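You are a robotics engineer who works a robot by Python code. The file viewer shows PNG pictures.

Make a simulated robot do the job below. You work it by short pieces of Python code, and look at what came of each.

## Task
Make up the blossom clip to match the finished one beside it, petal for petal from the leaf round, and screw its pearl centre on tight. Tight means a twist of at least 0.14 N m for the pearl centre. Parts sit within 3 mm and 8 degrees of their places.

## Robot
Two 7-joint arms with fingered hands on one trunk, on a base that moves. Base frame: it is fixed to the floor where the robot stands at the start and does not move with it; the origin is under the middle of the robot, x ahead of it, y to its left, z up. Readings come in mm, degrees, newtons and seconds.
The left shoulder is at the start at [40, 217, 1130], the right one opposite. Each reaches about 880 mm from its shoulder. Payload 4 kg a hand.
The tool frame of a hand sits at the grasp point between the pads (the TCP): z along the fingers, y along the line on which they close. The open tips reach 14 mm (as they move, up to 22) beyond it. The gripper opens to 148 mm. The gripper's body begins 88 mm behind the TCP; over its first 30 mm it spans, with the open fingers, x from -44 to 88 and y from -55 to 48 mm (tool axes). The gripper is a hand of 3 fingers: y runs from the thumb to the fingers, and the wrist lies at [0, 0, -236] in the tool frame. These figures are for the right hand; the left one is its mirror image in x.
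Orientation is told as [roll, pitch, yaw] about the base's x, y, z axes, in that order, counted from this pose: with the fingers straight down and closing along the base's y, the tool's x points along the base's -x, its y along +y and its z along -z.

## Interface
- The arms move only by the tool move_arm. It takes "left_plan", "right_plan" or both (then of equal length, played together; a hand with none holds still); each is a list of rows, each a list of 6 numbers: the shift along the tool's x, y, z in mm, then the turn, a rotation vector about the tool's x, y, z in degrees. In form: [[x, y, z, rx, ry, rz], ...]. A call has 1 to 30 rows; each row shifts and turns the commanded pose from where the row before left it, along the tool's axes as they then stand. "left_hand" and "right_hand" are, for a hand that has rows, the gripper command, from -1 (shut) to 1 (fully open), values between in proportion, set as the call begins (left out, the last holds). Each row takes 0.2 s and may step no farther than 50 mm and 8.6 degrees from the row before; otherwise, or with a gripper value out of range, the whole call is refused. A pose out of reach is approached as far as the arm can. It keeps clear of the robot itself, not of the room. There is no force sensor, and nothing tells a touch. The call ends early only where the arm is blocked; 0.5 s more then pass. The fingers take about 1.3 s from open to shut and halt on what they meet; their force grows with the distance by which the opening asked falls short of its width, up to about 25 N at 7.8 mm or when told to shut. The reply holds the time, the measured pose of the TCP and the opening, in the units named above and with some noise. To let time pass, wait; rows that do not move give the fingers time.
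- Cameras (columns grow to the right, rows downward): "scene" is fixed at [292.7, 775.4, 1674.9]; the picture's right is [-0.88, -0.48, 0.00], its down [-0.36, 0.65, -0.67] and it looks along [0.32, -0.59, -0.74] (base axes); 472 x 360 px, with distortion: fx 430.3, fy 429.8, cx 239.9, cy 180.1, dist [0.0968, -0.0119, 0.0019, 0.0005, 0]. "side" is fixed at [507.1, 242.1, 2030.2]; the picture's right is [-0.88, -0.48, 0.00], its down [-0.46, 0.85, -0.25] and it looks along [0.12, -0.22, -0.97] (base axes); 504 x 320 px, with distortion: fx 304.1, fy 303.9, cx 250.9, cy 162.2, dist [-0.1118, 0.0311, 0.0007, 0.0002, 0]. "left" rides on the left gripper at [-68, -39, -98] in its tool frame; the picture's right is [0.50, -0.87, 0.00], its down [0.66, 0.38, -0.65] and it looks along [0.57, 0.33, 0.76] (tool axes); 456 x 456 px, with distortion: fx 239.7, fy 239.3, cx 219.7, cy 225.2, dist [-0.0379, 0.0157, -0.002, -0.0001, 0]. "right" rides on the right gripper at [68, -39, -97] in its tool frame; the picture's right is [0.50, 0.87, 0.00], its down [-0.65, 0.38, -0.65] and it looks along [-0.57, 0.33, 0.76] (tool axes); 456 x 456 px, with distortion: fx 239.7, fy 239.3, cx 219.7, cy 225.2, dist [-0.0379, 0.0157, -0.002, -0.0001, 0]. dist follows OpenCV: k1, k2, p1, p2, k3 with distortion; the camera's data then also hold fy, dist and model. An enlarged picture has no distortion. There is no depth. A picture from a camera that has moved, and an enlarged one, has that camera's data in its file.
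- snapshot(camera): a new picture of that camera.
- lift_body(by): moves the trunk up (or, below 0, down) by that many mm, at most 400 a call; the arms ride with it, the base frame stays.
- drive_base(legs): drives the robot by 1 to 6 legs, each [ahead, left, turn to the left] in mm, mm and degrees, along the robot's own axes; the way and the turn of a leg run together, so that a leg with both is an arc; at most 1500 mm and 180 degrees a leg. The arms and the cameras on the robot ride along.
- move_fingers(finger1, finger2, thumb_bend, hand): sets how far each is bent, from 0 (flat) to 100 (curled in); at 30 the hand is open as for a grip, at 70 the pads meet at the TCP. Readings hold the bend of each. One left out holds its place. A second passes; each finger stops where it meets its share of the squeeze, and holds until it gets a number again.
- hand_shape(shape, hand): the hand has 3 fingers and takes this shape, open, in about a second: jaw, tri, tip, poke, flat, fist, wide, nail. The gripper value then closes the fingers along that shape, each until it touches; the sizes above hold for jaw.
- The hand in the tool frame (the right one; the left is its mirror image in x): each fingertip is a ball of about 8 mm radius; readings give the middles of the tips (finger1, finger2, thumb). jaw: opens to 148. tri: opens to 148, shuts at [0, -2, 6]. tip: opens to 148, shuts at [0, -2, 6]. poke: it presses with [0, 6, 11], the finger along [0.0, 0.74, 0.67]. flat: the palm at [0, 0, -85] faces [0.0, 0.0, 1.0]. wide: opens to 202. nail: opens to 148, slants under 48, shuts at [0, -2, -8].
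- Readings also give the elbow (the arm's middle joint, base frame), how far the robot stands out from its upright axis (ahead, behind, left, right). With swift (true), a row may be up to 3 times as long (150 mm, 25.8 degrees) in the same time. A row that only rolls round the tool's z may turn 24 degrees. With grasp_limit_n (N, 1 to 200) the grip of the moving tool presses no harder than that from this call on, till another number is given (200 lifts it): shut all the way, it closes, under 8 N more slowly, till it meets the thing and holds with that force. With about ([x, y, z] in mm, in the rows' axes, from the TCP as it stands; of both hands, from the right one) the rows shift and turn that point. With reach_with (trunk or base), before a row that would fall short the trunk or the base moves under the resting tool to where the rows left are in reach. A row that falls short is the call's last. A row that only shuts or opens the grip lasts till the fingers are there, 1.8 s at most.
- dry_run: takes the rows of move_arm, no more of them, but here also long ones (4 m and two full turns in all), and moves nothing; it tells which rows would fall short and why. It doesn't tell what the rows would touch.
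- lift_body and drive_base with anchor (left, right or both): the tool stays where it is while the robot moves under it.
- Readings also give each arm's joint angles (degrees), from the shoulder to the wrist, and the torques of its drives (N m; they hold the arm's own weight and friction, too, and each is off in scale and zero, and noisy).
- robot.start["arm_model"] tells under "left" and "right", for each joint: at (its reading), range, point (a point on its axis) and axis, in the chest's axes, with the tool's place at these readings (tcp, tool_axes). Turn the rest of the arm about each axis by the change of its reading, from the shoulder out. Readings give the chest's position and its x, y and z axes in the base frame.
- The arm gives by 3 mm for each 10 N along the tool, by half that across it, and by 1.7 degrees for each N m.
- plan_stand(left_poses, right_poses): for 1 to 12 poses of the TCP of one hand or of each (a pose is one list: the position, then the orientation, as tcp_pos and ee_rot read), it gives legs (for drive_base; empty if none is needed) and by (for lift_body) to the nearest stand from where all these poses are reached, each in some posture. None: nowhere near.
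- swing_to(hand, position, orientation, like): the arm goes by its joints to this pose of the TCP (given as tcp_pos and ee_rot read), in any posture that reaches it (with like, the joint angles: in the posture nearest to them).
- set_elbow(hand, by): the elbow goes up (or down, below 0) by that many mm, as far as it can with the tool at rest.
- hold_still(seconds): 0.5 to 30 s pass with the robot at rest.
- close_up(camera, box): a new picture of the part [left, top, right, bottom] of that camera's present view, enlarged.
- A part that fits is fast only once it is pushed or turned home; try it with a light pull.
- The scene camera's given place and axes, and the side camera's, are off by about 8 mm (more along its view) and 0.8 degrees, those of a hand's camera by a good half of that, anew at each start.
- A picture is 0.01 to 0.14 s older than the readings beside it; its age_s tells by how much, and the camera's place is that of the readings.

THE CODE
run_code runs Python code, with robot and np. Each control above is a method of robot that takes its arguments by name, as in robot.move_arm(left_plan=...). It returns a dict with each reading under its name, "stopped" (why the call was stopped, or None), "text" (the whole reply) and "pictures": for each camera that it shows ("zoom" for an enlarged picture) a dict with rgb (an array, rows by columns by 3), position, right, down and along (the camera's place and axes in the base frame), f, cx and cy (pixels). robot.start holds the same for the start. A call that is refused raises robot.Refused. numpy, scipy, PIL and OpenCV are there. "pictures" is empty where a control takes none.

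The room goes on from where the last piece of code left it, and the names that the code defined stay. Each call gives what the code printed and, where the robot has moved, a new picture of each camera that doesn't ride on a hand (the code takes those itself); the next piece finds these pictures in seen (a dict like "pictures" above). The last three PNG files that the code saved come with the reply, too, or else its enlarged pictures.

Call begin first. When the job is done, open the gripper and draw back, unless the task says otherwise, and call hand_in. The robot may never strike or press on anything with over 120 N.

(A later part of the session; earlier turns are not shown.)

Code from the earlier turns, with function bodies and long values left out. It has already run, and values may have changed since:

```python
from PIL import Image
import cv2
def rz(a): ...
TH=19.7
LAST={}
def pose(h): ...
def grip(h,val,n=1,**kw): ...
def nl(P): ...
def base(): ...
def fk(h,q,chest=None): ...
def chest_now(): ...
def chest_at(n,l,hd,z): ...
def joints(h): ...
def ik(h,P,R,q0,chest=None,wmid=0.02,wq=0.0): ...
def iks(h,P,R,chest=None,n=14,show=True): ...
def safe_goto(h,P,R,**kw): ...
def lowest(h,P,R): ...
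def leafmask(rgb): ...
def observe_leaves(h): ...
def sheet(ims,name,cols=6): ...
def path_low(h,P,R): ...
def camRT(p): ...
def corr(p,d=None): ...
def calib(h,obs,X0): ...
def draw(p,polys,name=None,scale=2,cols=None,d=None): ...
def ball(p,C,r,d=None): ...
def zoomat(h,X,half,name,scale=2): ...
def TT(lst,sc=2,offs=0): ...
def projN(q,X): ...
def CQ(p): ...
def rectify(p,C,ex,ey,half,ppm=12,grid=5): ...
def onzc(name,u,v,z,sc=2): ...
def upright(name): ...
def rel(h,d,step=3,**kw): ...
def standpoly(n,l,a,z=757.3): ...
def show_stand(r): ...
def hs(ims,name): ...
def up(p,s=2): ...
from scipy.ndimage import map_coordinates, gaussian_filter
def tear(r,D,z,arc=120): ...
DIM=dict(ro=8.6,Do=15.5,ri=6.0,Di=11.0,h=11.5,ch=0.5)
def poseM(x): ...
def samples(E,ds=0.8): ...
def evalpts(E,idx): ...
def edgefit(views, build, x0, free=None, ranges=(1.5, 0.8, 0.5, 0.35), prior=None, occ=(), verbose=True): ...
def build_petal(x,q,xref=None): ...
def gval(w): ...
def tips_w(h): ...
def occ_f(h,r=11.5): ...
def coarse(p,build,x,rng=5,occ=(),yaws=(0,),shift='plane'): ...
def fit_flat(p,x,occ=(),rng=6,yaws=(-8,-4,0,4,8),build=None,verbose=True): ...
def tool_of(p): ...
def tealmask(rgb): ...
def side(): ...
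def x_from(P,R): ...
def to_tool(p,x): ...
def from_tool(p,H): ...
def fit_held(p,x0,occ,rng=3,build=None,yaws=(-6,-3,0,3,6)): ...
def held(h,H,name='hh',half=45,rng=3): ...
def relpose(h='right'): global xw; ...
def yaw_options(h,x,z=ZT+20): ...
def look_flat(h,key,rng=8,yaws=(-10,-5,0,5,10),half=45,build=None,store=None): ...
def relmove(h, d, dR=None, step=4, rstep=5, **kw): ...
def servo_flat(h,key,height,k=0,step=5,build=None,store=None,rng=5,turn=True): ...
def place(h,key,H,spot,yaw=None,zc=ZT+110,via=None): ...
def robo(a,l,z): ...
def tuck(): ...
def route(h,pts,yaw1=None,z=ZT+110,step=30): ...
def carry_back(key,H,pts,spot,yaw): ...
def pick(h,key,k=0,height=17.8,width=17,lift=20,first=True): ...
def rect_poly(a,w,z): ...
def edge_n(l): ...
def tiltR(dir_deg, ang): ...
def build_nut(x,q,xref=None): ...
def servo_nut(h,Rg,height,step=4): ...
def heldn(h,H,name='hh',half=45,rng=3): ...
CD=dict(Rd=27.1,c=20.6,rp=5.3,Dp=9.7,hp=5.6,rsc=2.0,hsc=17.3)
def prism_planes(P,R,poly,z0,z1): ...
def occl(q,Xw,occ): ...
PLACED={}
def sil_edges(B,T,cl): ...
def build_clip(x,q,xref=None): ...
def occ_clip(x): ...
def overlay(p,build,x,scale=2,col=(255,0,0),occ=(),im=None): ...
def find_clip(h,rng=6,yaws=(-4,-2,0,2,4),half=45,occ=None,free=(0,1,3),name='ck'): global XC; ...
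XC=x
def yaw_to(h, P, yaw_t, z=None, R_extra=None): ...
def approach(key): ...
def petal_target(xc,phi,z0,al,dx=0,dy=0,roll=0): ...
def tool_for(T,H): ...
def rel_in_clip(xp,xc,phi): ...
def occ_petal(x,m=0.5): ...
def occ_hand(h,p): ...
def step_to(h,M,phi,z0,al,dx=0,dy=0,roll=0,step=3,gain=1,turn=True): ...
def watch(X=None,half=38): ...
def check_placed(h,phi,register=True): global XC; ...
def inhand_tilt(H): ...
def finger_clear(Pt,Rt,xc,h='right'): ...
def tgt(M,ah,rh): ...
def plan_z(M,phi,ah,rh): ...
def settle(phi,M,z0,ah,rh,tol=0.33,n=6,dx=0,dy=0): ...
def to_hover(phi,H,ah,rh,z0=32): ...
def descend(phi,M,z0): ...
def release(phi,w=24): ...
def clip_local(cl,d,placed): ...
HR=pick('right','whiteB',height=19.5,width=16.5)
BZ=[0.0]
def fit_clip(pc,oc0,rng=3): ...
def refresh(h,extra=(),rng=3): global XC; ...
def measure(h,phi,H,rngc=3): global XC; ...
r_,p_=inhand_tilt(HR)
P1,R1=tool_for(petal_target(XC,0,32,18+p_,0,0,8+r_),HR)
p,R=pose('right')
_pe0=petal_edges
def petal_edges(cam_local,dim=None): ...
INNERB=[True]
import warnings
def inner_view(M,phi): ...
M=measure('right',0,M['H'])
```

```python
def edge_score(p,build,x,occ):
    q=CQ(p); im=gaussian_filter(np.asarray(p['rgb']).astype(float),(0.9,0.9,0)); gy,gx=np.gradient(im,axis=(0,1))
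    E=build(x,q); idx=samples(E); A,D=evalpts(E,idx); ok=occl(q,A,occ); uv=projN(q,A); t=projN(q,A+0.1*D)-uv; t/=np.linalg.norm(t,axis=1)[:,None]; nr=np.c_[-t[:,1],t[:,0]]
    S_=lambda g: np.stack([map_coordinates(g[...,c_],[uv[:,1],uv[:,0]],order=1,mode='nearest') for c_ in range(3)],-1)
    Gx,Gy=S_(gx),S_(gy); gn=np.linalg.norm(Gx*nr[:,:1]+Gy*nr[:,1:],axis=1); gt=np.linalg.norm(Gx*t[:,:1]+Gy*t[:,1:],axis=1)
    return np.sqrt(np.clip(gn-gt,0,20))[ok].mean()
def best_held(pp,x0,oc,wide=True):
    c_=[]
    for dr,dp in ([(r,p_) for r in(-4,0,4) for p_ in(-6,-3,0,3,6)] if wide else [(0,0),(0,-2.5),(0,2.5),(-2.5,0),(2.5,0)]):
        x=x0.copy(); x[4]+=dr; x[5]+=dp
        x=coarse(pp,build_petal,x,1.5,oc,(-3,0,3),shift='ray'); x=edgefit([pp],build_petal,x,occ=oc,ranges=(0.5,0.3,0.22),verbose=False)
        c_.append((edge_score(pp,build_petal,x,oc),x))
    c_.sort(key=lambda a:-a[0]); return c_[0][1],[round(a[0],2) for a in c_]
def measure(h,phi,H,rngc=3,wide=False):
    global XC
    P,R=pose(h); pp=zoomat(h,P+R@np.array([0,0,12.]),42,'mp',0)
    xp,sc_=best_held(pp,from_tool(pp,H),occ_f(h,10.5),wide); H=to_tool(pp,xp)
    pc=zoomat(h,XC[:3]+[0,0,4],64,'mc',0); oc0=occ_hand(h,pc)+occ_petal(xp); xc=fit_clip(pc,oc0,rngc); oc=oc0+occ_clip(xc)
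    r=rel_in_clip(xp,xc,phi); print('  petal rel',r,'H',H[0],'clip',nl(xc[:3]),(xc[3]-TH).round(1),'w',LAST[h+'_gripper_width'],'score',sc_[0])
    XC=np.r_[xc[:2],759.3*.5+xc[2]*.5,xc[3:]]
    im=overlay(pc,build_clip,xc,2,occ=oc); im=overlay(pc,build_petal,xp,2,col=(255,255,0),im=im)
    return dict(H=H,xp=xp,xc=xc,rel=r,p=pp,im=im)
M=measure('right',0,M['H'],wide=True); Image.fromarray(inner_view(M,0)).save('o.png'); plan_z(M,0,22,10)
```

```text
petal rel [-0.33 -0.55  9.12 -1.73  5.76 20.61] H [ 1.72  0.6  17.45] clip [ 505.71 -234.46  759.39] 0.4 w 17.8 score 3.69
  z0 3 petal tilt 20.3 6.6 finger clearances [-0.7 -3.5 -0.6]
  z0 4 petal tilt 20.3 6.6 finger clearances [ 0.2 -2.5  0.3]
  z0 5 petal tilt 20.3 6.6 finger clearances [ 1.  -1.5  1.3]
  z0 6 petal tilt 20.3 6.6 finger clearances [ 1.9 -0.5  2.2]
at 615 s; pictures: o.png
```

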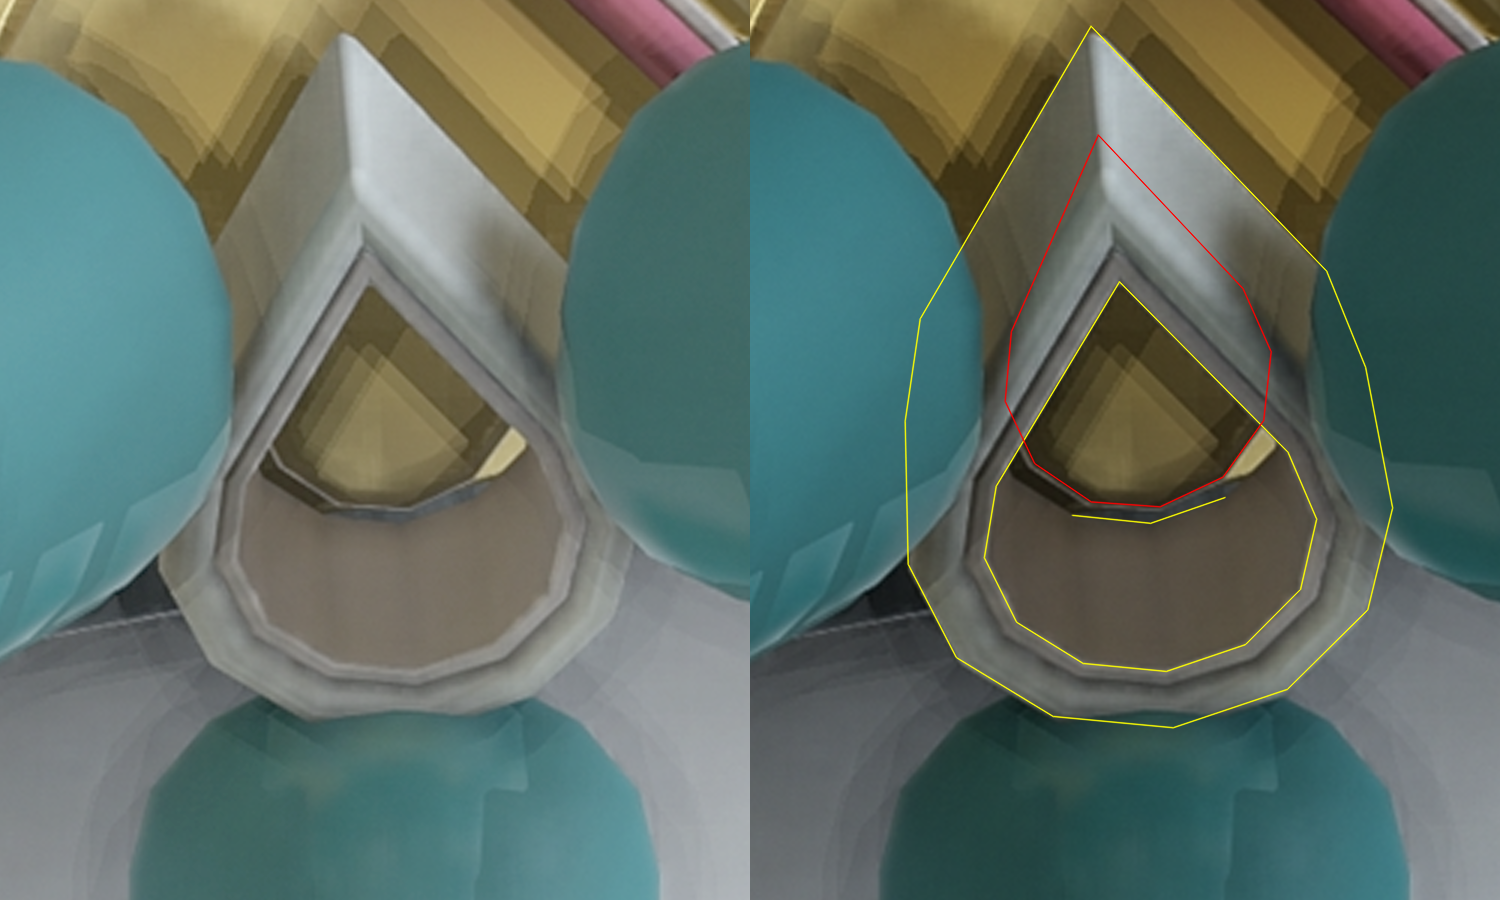

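```python
M=settle(0,M,9.8,19.5,10,dx=0.2)
a=inner_view(M,0)[:,750:]
if abs(M['rel'][0]-0.2)<0.45 and abs(M['rel'][1])<0.45:
    step_to('right',M,0,4.8,0,dx=0.15,step=1.2,turn=False); M=measure('right',0,M['H']); print(finger_clear(*tool_of(M['p']),M['xc']))
hs([a,inner_view(M,0)[:,750:]],'o.png')
```

```text
petal rel [-0.25  0.55 10.55 -1.17  6.63 17.9 ] H [ 1.74  0.59 17.43] clip [ 505.7  -236.01  758.06] 0.4 w 17.8 score 3.62
  petal rel [ 0.9   0.02  9.82 -3.26  8.61 17.34] H [ 1.48  0.72 17.17] clip [ 505.24 -234.33  758.23] 0.5 w 18.7 score 3.63
  petal rel [ 0.08 -0.31  9.48 -0.03  9.23 17.35] H [ 1.67  0.77 17.12] clip [ 506.39 -233.81  758.82] 0.4 w 18.5 score 3.84
  petal rel [ 0.13 -0.34  5.06  0.09  9.25 17.13] H [ 1.69  0.78 17.04] clip [ 506.83 -233.86  758.06] 0.6 w 18.5 score 3.91
[ 0.4 -0.8  0.5]
at 618 s; pictures: scene, side, o.png
```

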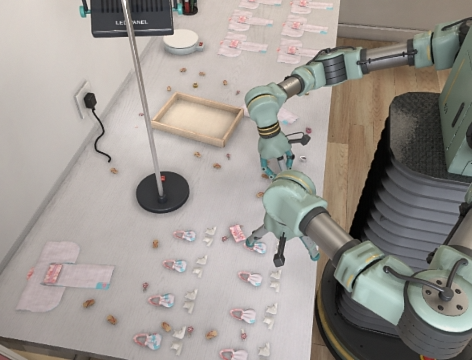

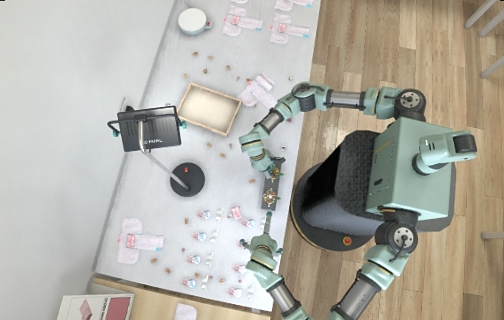

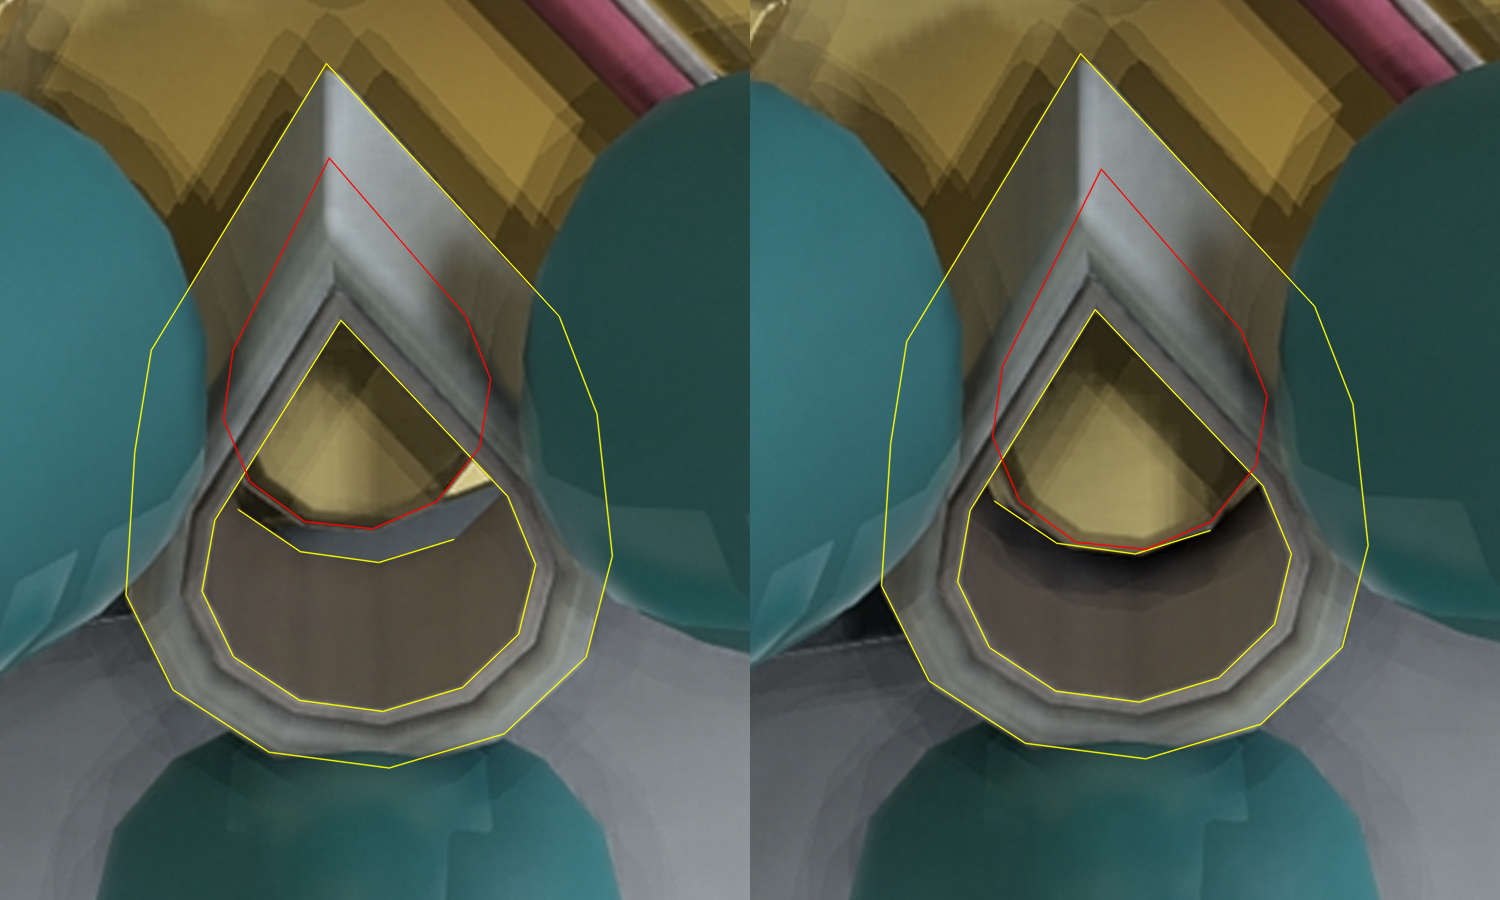

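```python
release(0)
```

```text
flat rel [-0.3   0.22  0.   -1.16  0.    0.  ] free rel [ 0.23  0.2  -1.4  -1.42 -1.09 -1.21] clip [ 507.06 -235.34  759.24] 0.4
at 621 s; pictures: scene, side, o.png
```

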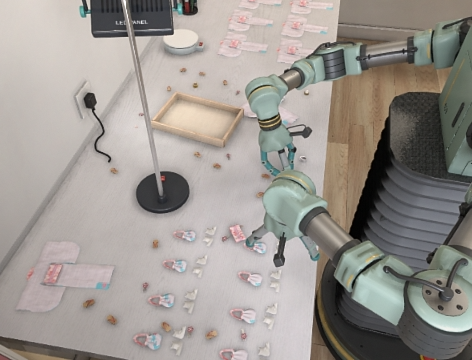

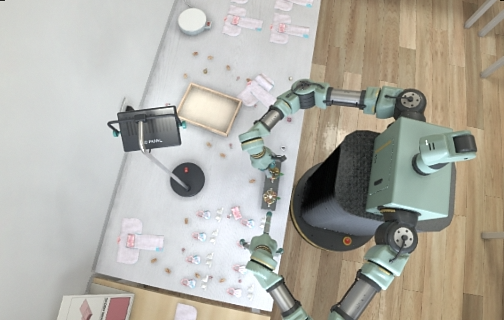

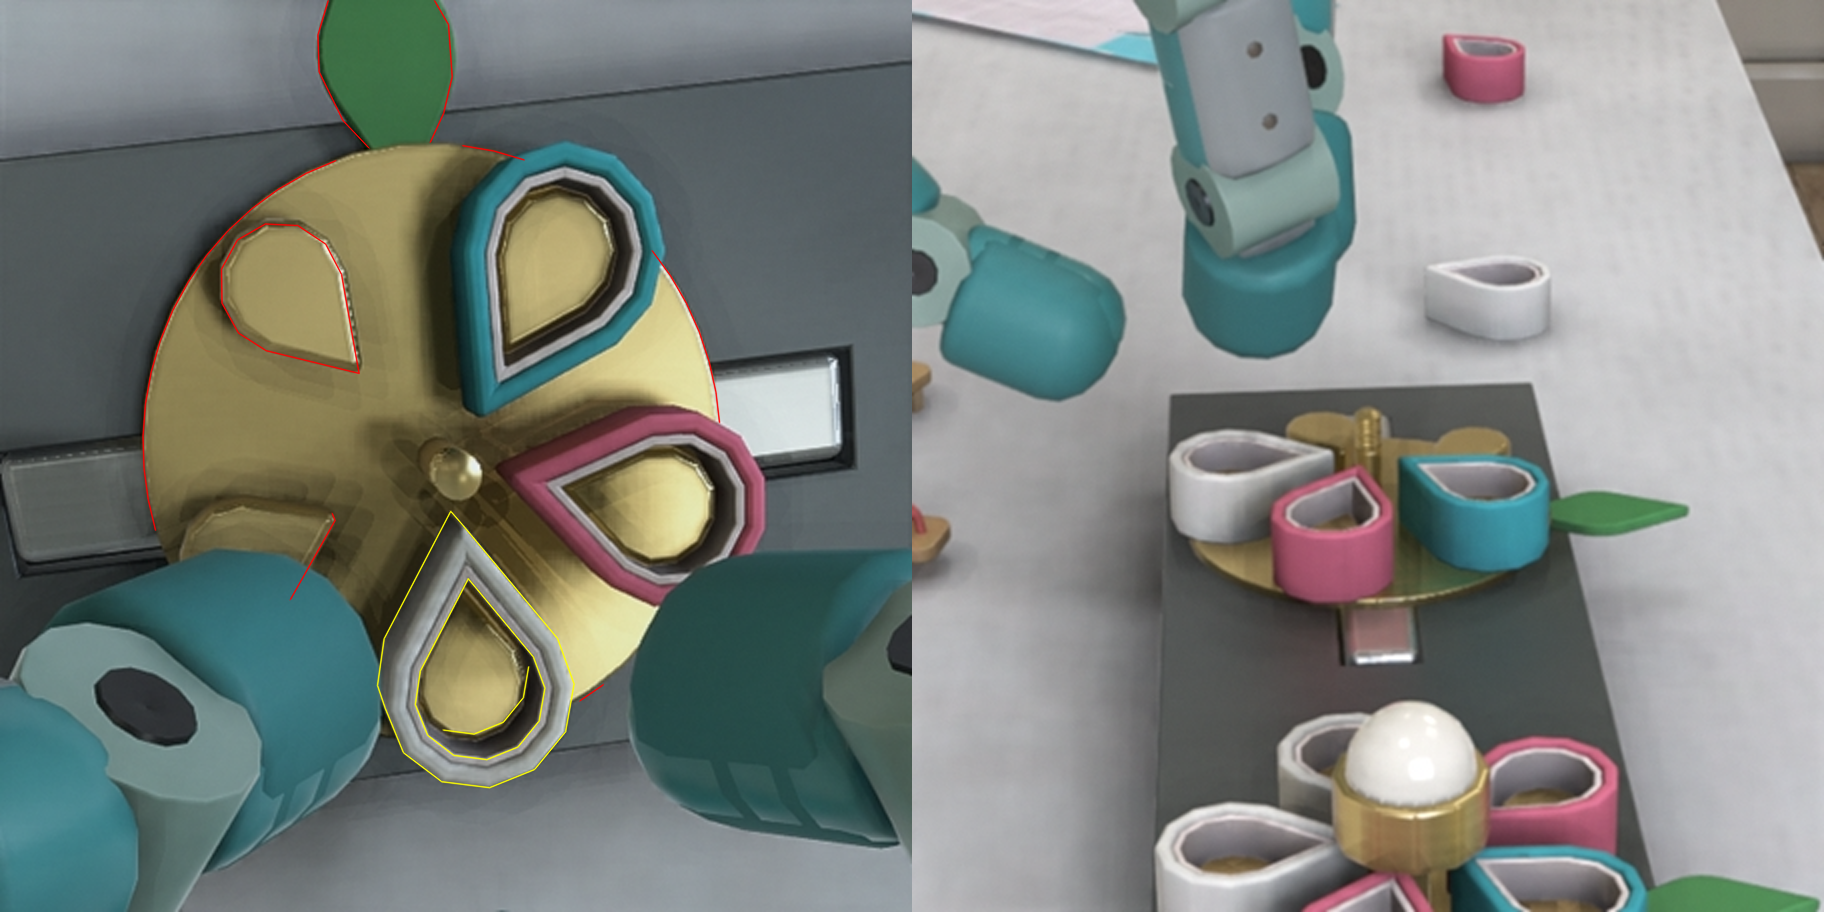

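```python
def noinner(fn):
    def g(*a,**k):
        INNERB[0]=False
        try: return fn(*a,**k)
        finally: INNERB[0]=True
    return g
refresh=noinner(refresh); check_placed=noinner(check_placed)
refresh('right')
rel('right',[0,0,45],15); grip('right',gval(33))
approach('whiteA')
HR=pick('right','whiteA',height=19.5,width=16.5); Image.open('o.png').save('o1.png')
if LAST['right_gripper_width']>16 and abs(HR[0][2]-18)<2.5:
    to_hover(288,HR,17,8); print(joints('right'))
    M=measure('right',288,HR,5,wide=True); refresh('right',occ_petal(M['xp'])); M=measure('right',288,M['H']); plan_z(M,288,17,9)
    hs([M['im'],watch()],'o.png')
```

```text
144 [0.16 0.04 0.23]
    72 [ 0.25  0.37 -0.86]
    0 [-0.1   0.25 -1.02]
  clip [ 507.17 -235.21  757.92] 0.4 dz [-1.98 -1.3  -0.95]
right at nl [ 473.06 -353.99  836.1 ] err [ 2.48 -0.06  1.9 ] 0.31
fit [ 569.45 -175.33  738.   -176.08    0.      0.  ] n [(154, 154)] med 0.03
[  87.4   29.6 -104.4  117.1 -126.9   91.7   13.2]
fit [ 569.47 -175.34  738.   -176.08    0.      0.  ] n [(154, 154)] med 0.03
  servo d [  0.78  -1.84 -23.76] zfit 737.6 turn [-0.27  0.02 -0.41]
fit [ 568.7  -175.74  738.   -176.23    0.      0.  ] n [(148, 148)] med 0.03
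  servo d [ -1.19  -0.28 -10.73] zfit 738.2 turn [-0.05 -0.06  0.05]
fit [ 569.2  -173.94  738.   -176.13    0.      0.  ] n [(146, 148)] med 0.037
  servo d [ 0.76  0.59 -5.42] zfit 738.1 turn [-0.05 -0.07  0.1 ]
fit [ 568.45 -174.6   738.   -176.27    0.      0.  ] n [(146, 148)] med 0.052
  before closing [ 0.78 -0.12 20.12]
  width 15.1 [[13.8, 7.9, 6.2], [-14.0, 7.9, 6.9], [-0.3, -17.5, 6.0]]
fit [ 571.01 -177.24  738.31 -177.26    0.28   -0.57] n [(108, 148)] med 0.019
  in tool [ 1.26  0.5  18.14] yaw 151.0 up [ 0.01 -0.   -1.  ]
fit [ 570.55 -178.07  758.64 -177.79   -0.26   -0.37] n [(109, 148)] med 0.026
  in tool [ 1.15  0.44 18.42] yaw 151.5 up [ 0.01  0.01 -1.  ]
  width 15.1
at 636 s; pictures: scene, side, o.png, o1.png
```

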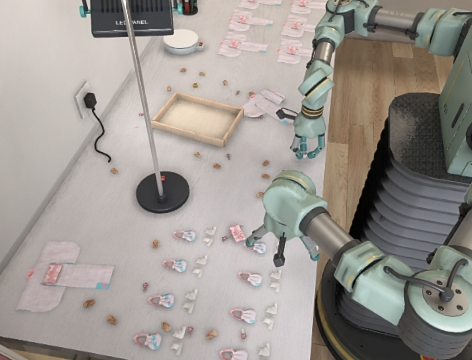

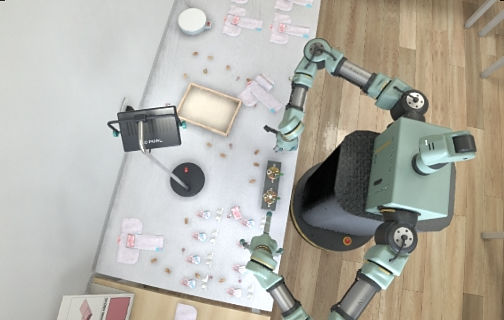

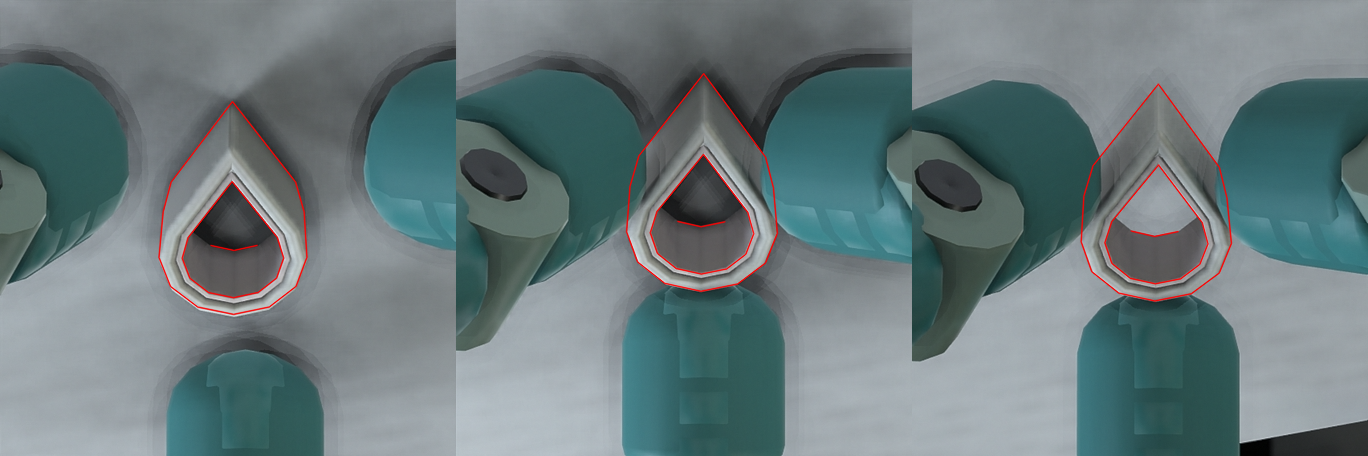

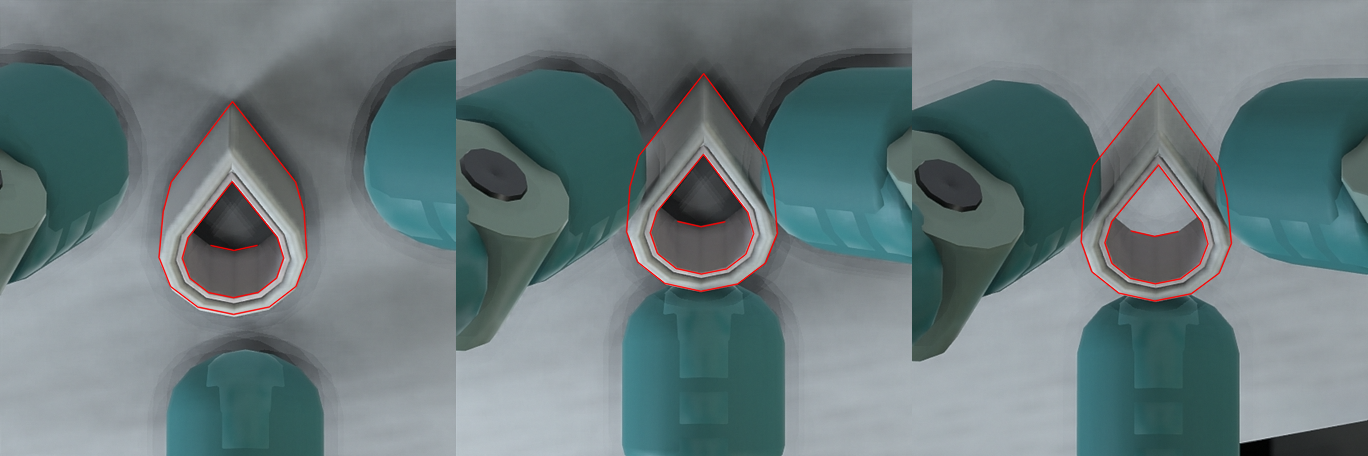

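```python
rel('right',[0,0,-17],5)
r=grip('right',gval(13.2)); print(r['right_gripper_width'],r['right_fingertips'])
rel('right',[0,0,10],5)
p,x,HR=held('right',HR); Image.fromarray(overlay(p,build_petal,x,1)).save('o1.png'); print(LAST['right_gripper_width'],inhand_tilt(HR))
if abs(HR[0][2]-18)<2.5:
    to_hover(288,HR,17,8); print(joints('right'))
    M=measure('right',288,HR,5,wide=True); refresh('right',occ_petal(M['xp'])); M=measure('right',288,M['H']); plan_z(M,288,17,9)
    hs([M['im'],watch()],'o.png')
```

```text
15.0 [[13.0, 8.1, 5.3], [-12.7, 7.3, 5.7], [0.0, -15.2, 5.6]]
fit [ 571.66 -174.99  751.51 -179.14   -0.44   -0.15] n [(96, 148)] med 0.025
  in tool [ 1.12  0.38 17.42] yaw 153.0 up [ 0.01  0.01 -1.  ]
15.0 [-0.88 -0.3 ]
right at nl [ 509.17 -262.93  834.6 ] err [2.56 2.56 0.4 ] 0.24
right at nl [ 514.97 -260.97  806.6 ] err [-2.24 -1.24  0.74] 0.34
[  90.7   24.7 -108.7  109.5 -112.4   62.5 -105.8]
  petal rel [ 1.96  1.52 33.59  1.2   7.65 16.3 ] H [ 1.37  0.66 17.57] clip [ 507.38 -232.32  758.02] -0.2 w 14.9 score 3.64
    144 [-0.29  0.01  0.65]
    72 [0.28 0.13 0.58]
    0 [ 0.28  0.32 -0.28]
  clip [ 507.24 -232.26  758.92] -0.2 dz [-0.2  -0.65 -0.42]
  petal rel [ 2.04  1.62 32.76  1.2   7.64 16.28] H [ 1.38  0.65 17.53] clip [ 507.25 -232.27  758.89] -0.2 w 14.9 score 3.59
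  z0 3 petal tilt 16.2 8.3 finger clearances [-2.6 -2.1 -2.6]
  z0 4 petal tilt 16.2 8.3 finger clearances [-1.7 -1.1 -1.7]
  z0 5 petal tilt 16.2 8.3 finger clearances [-0.8 -0.1 -0.8]
  z0 6 petal tilt 16.2 8.3 finger clearances [0.2 0.9 0.1]
at 646 s; pictures: scene, side, o1.png, o.png
```

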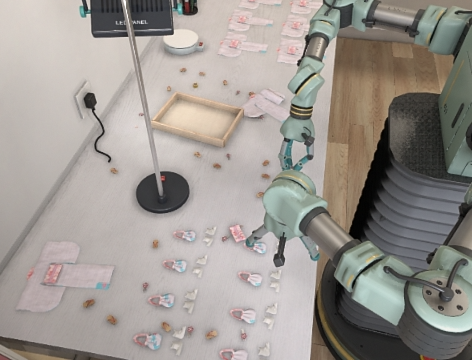

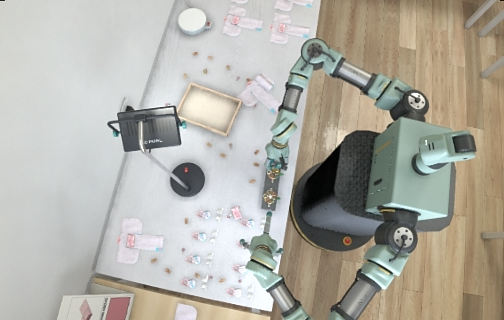

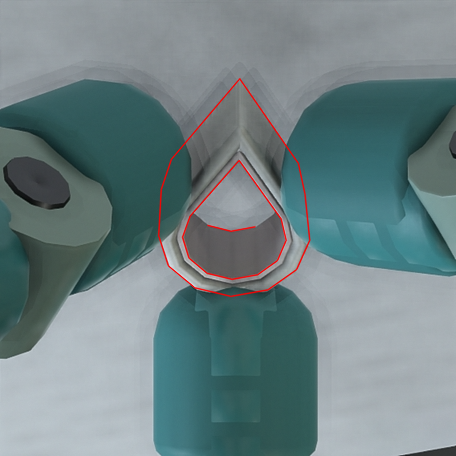

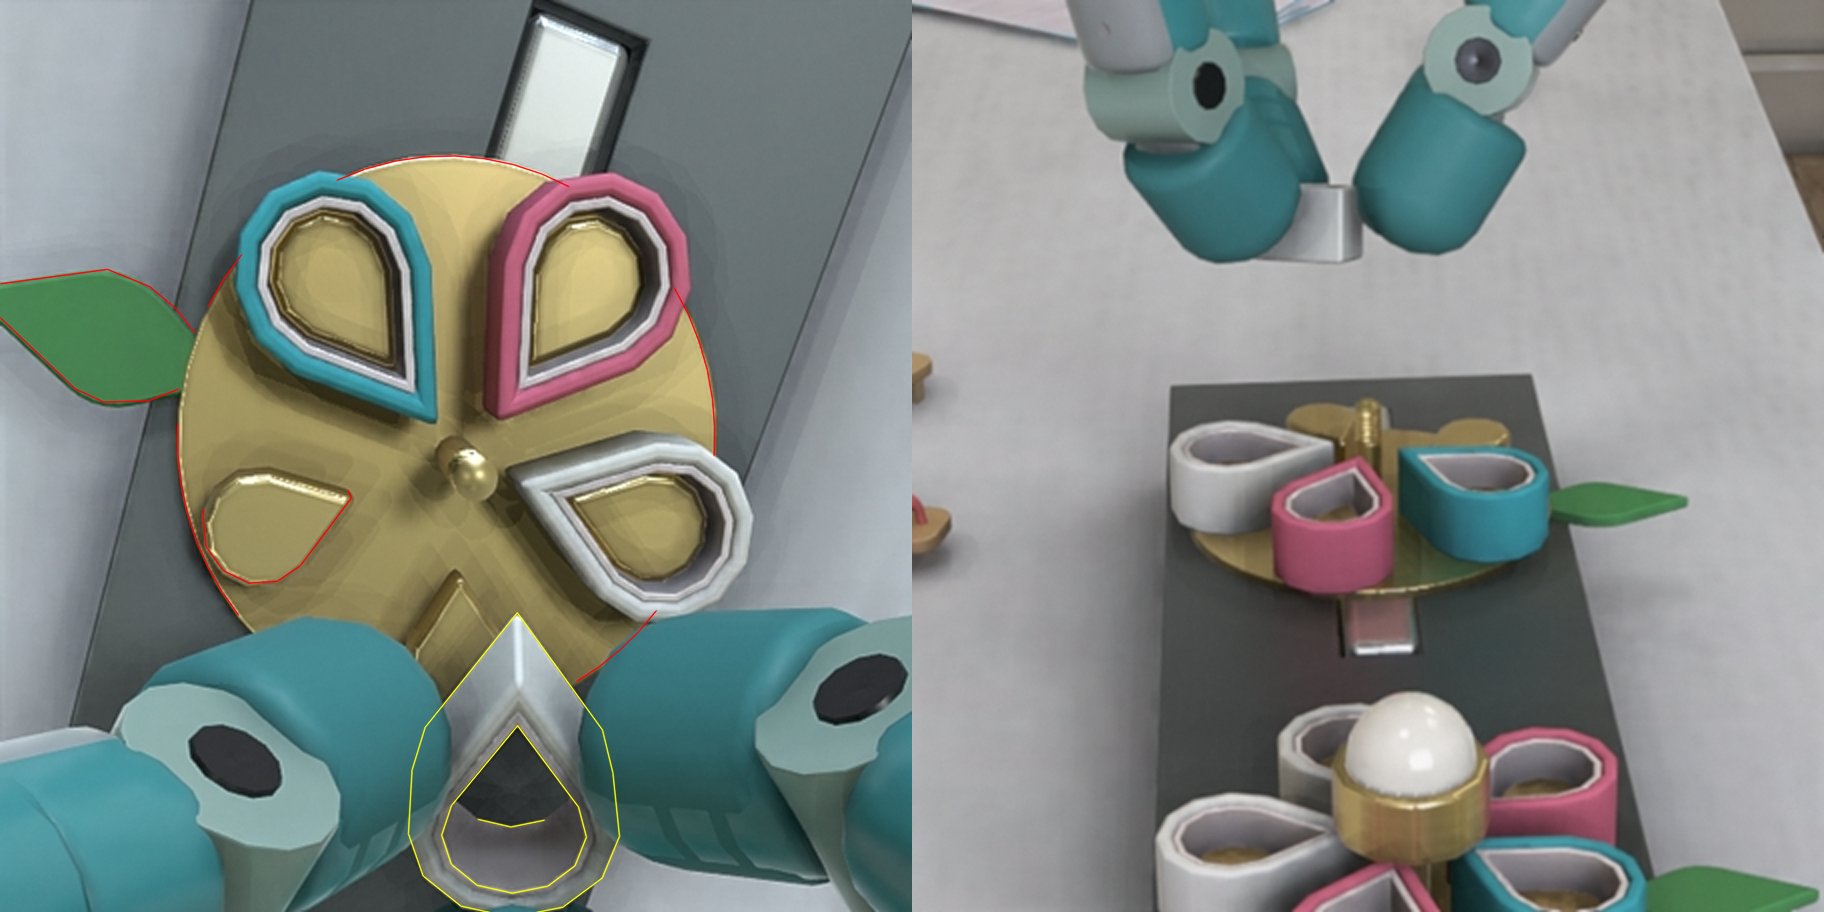

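```python
M=settle(288,M,17,18.5,9,n=1,dx=0.15)
M=settle(288,M,9.8,18.5,9,dx=0.15)
a=inner_view(M,288)[:,750:]
if abs(M['rel'][0]-0.15)<0.45 and abs(M['rel'][1])<0.45:
    step_to('right',M,288,5.2,0,dx=0.1,step=1.2,turn=False); M=measure('right',288,M['H']); print(finger_clear(*tool_of(M['p']),M['xc']))
hs([a,inner_view(M,288)[:,750:]],'o.png')
```

```text
petal rel [-0.16 -0.19 17.8   2.63  8.01 16.36] H [ 1.47  0.76 17.5 ] clip [ 507.74 -234.19  758.  ] -0.3 w 14.8 score 3.62
  petal rel [ 0.41 -0.48 10.54 -3.59  6.93 19.52] H [ 1.48  0.64 17.73] clip [ 507.6  -234.24  758.72] -0.2 w 14.6 score 3.6
  petal rel [-0.32  0.09  9.31 -1.48  8.   19.32] H [ 1.62  0.56 17.44] clip [ 508.55 -233.41  758.92] -0.2 w 14.6 score 3.46
  petal rel [-0.17 -0.27  9.28 -1.39  8.01 19.38] H [ 1.57  0.6  17.57] clip [ 508.46 -233.48  758.74] -0.2 w 14.6 score 3.55
  petal rel [ 1.07  0.14  6.22  0.21  9.18 19.27] H [ 1.86  0.48 17.15] clip [ 508.21 -231.93  759.03] -0.0 w 14.9 score 3.25
[1.7 0.  0.6]
at 651 s; pictures: scene, side, o.png
```

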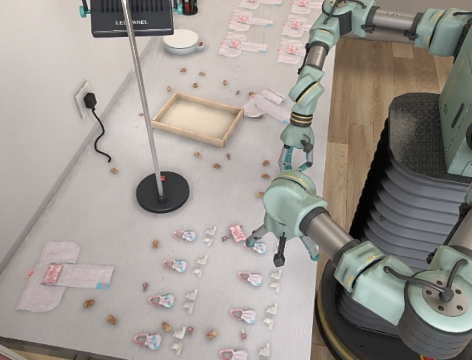

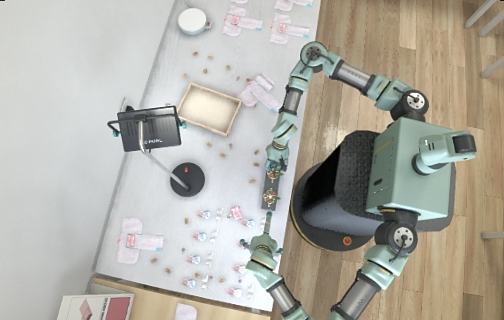

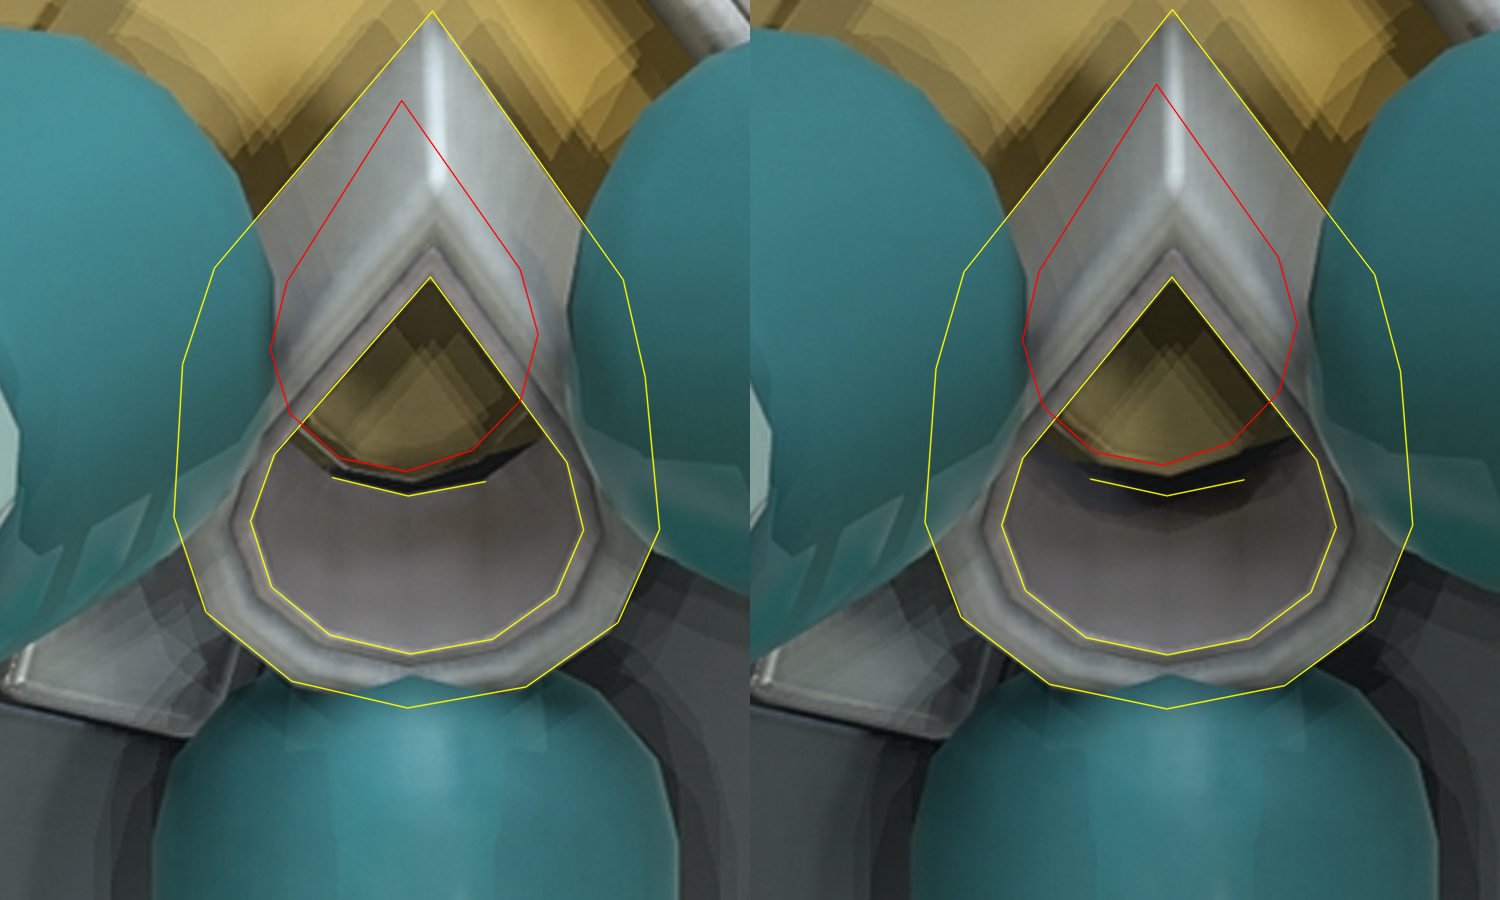

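```python
step_to('right',M,288,5.3,0,dx=0.2,step=1.2,turn=False); M=measure('right',288,M['H']); print(finger_clear(*tool_of(M['p']),M['xc']))
hs([inner_view(M,288)[:,750:],M['im'][:900]],'o.png')
```

```text
petal rel [ 0.49  0.11  4.88  0.31  9.47 18.32] H [ 1.96  0.69 17.07] clip [ 507.85 -233.52  759.17] 0.2 w 15.0 score 3.7
[ 0.3 -1.1 -0.9]
at 652 s; pictures: scene, side, o.png
```

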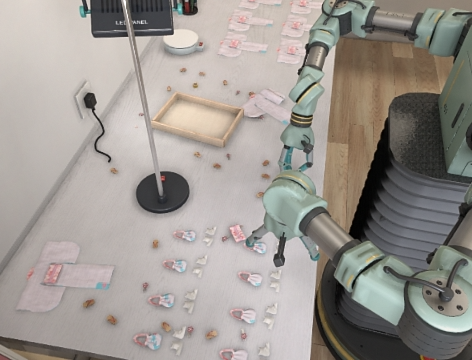

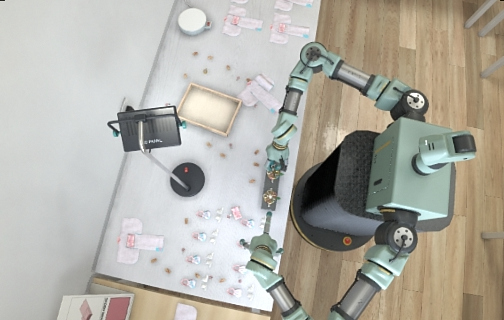

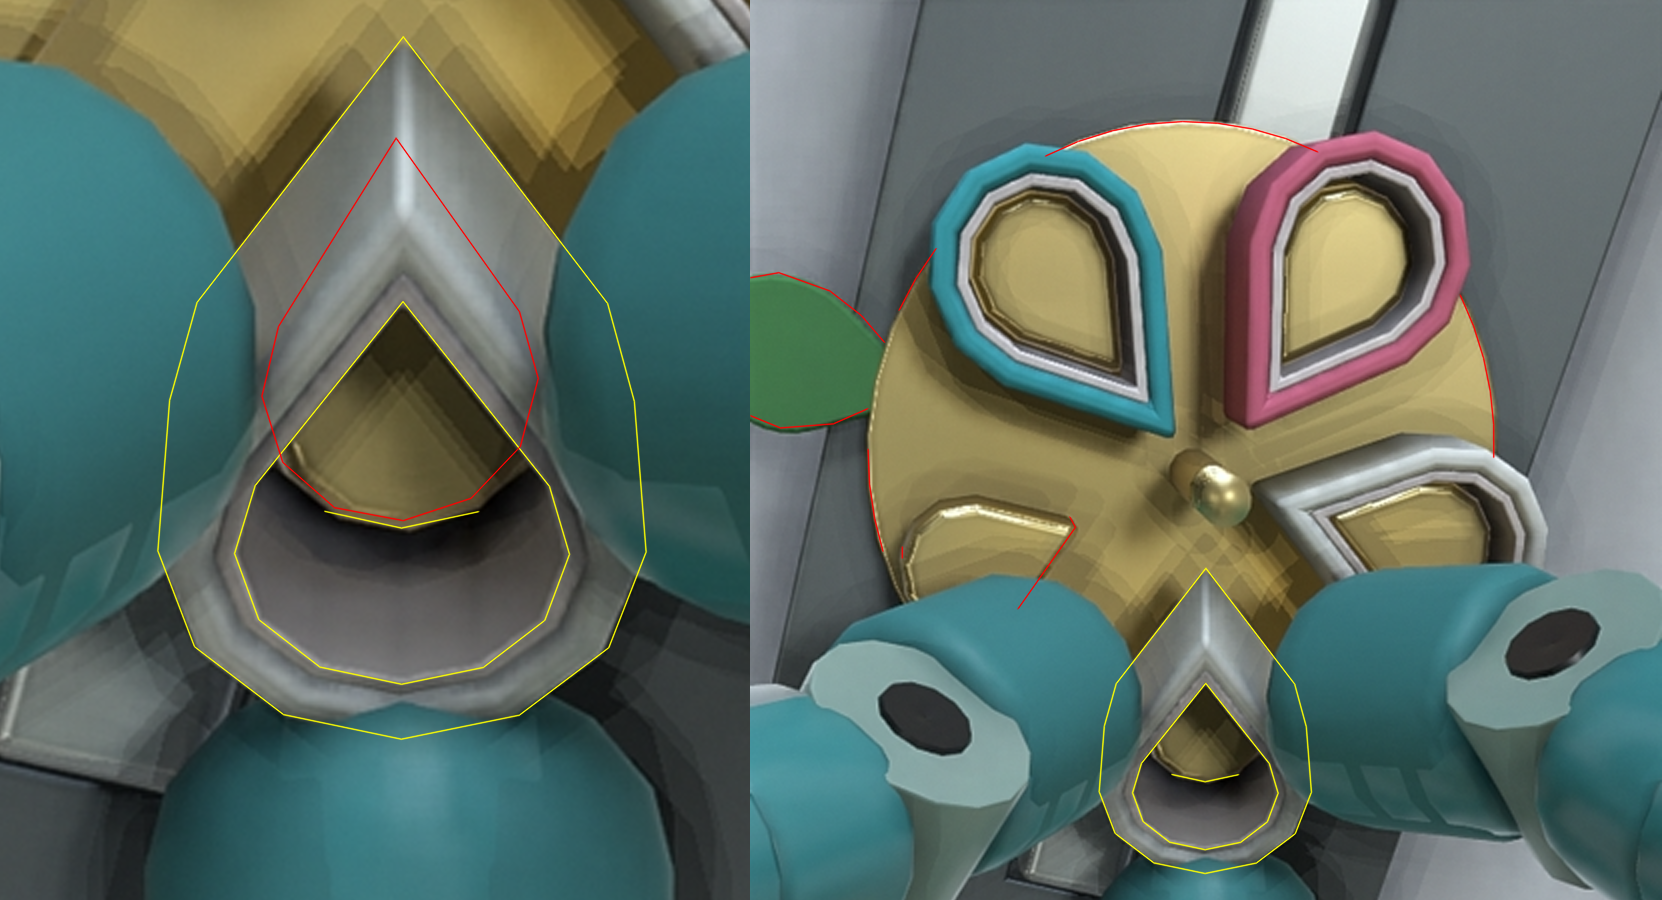

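```python
release(288,23)
```

```text
flat rel [-0.16  0.56  0.    1.43  0.    0.  ] free rel [-0.03  0.47  0.14  1.27 -0.4  -1.06] clip [ 507.35 -233.92  759.9 ] -0.0
at 655 s; pictures: scene, side, o.png
```

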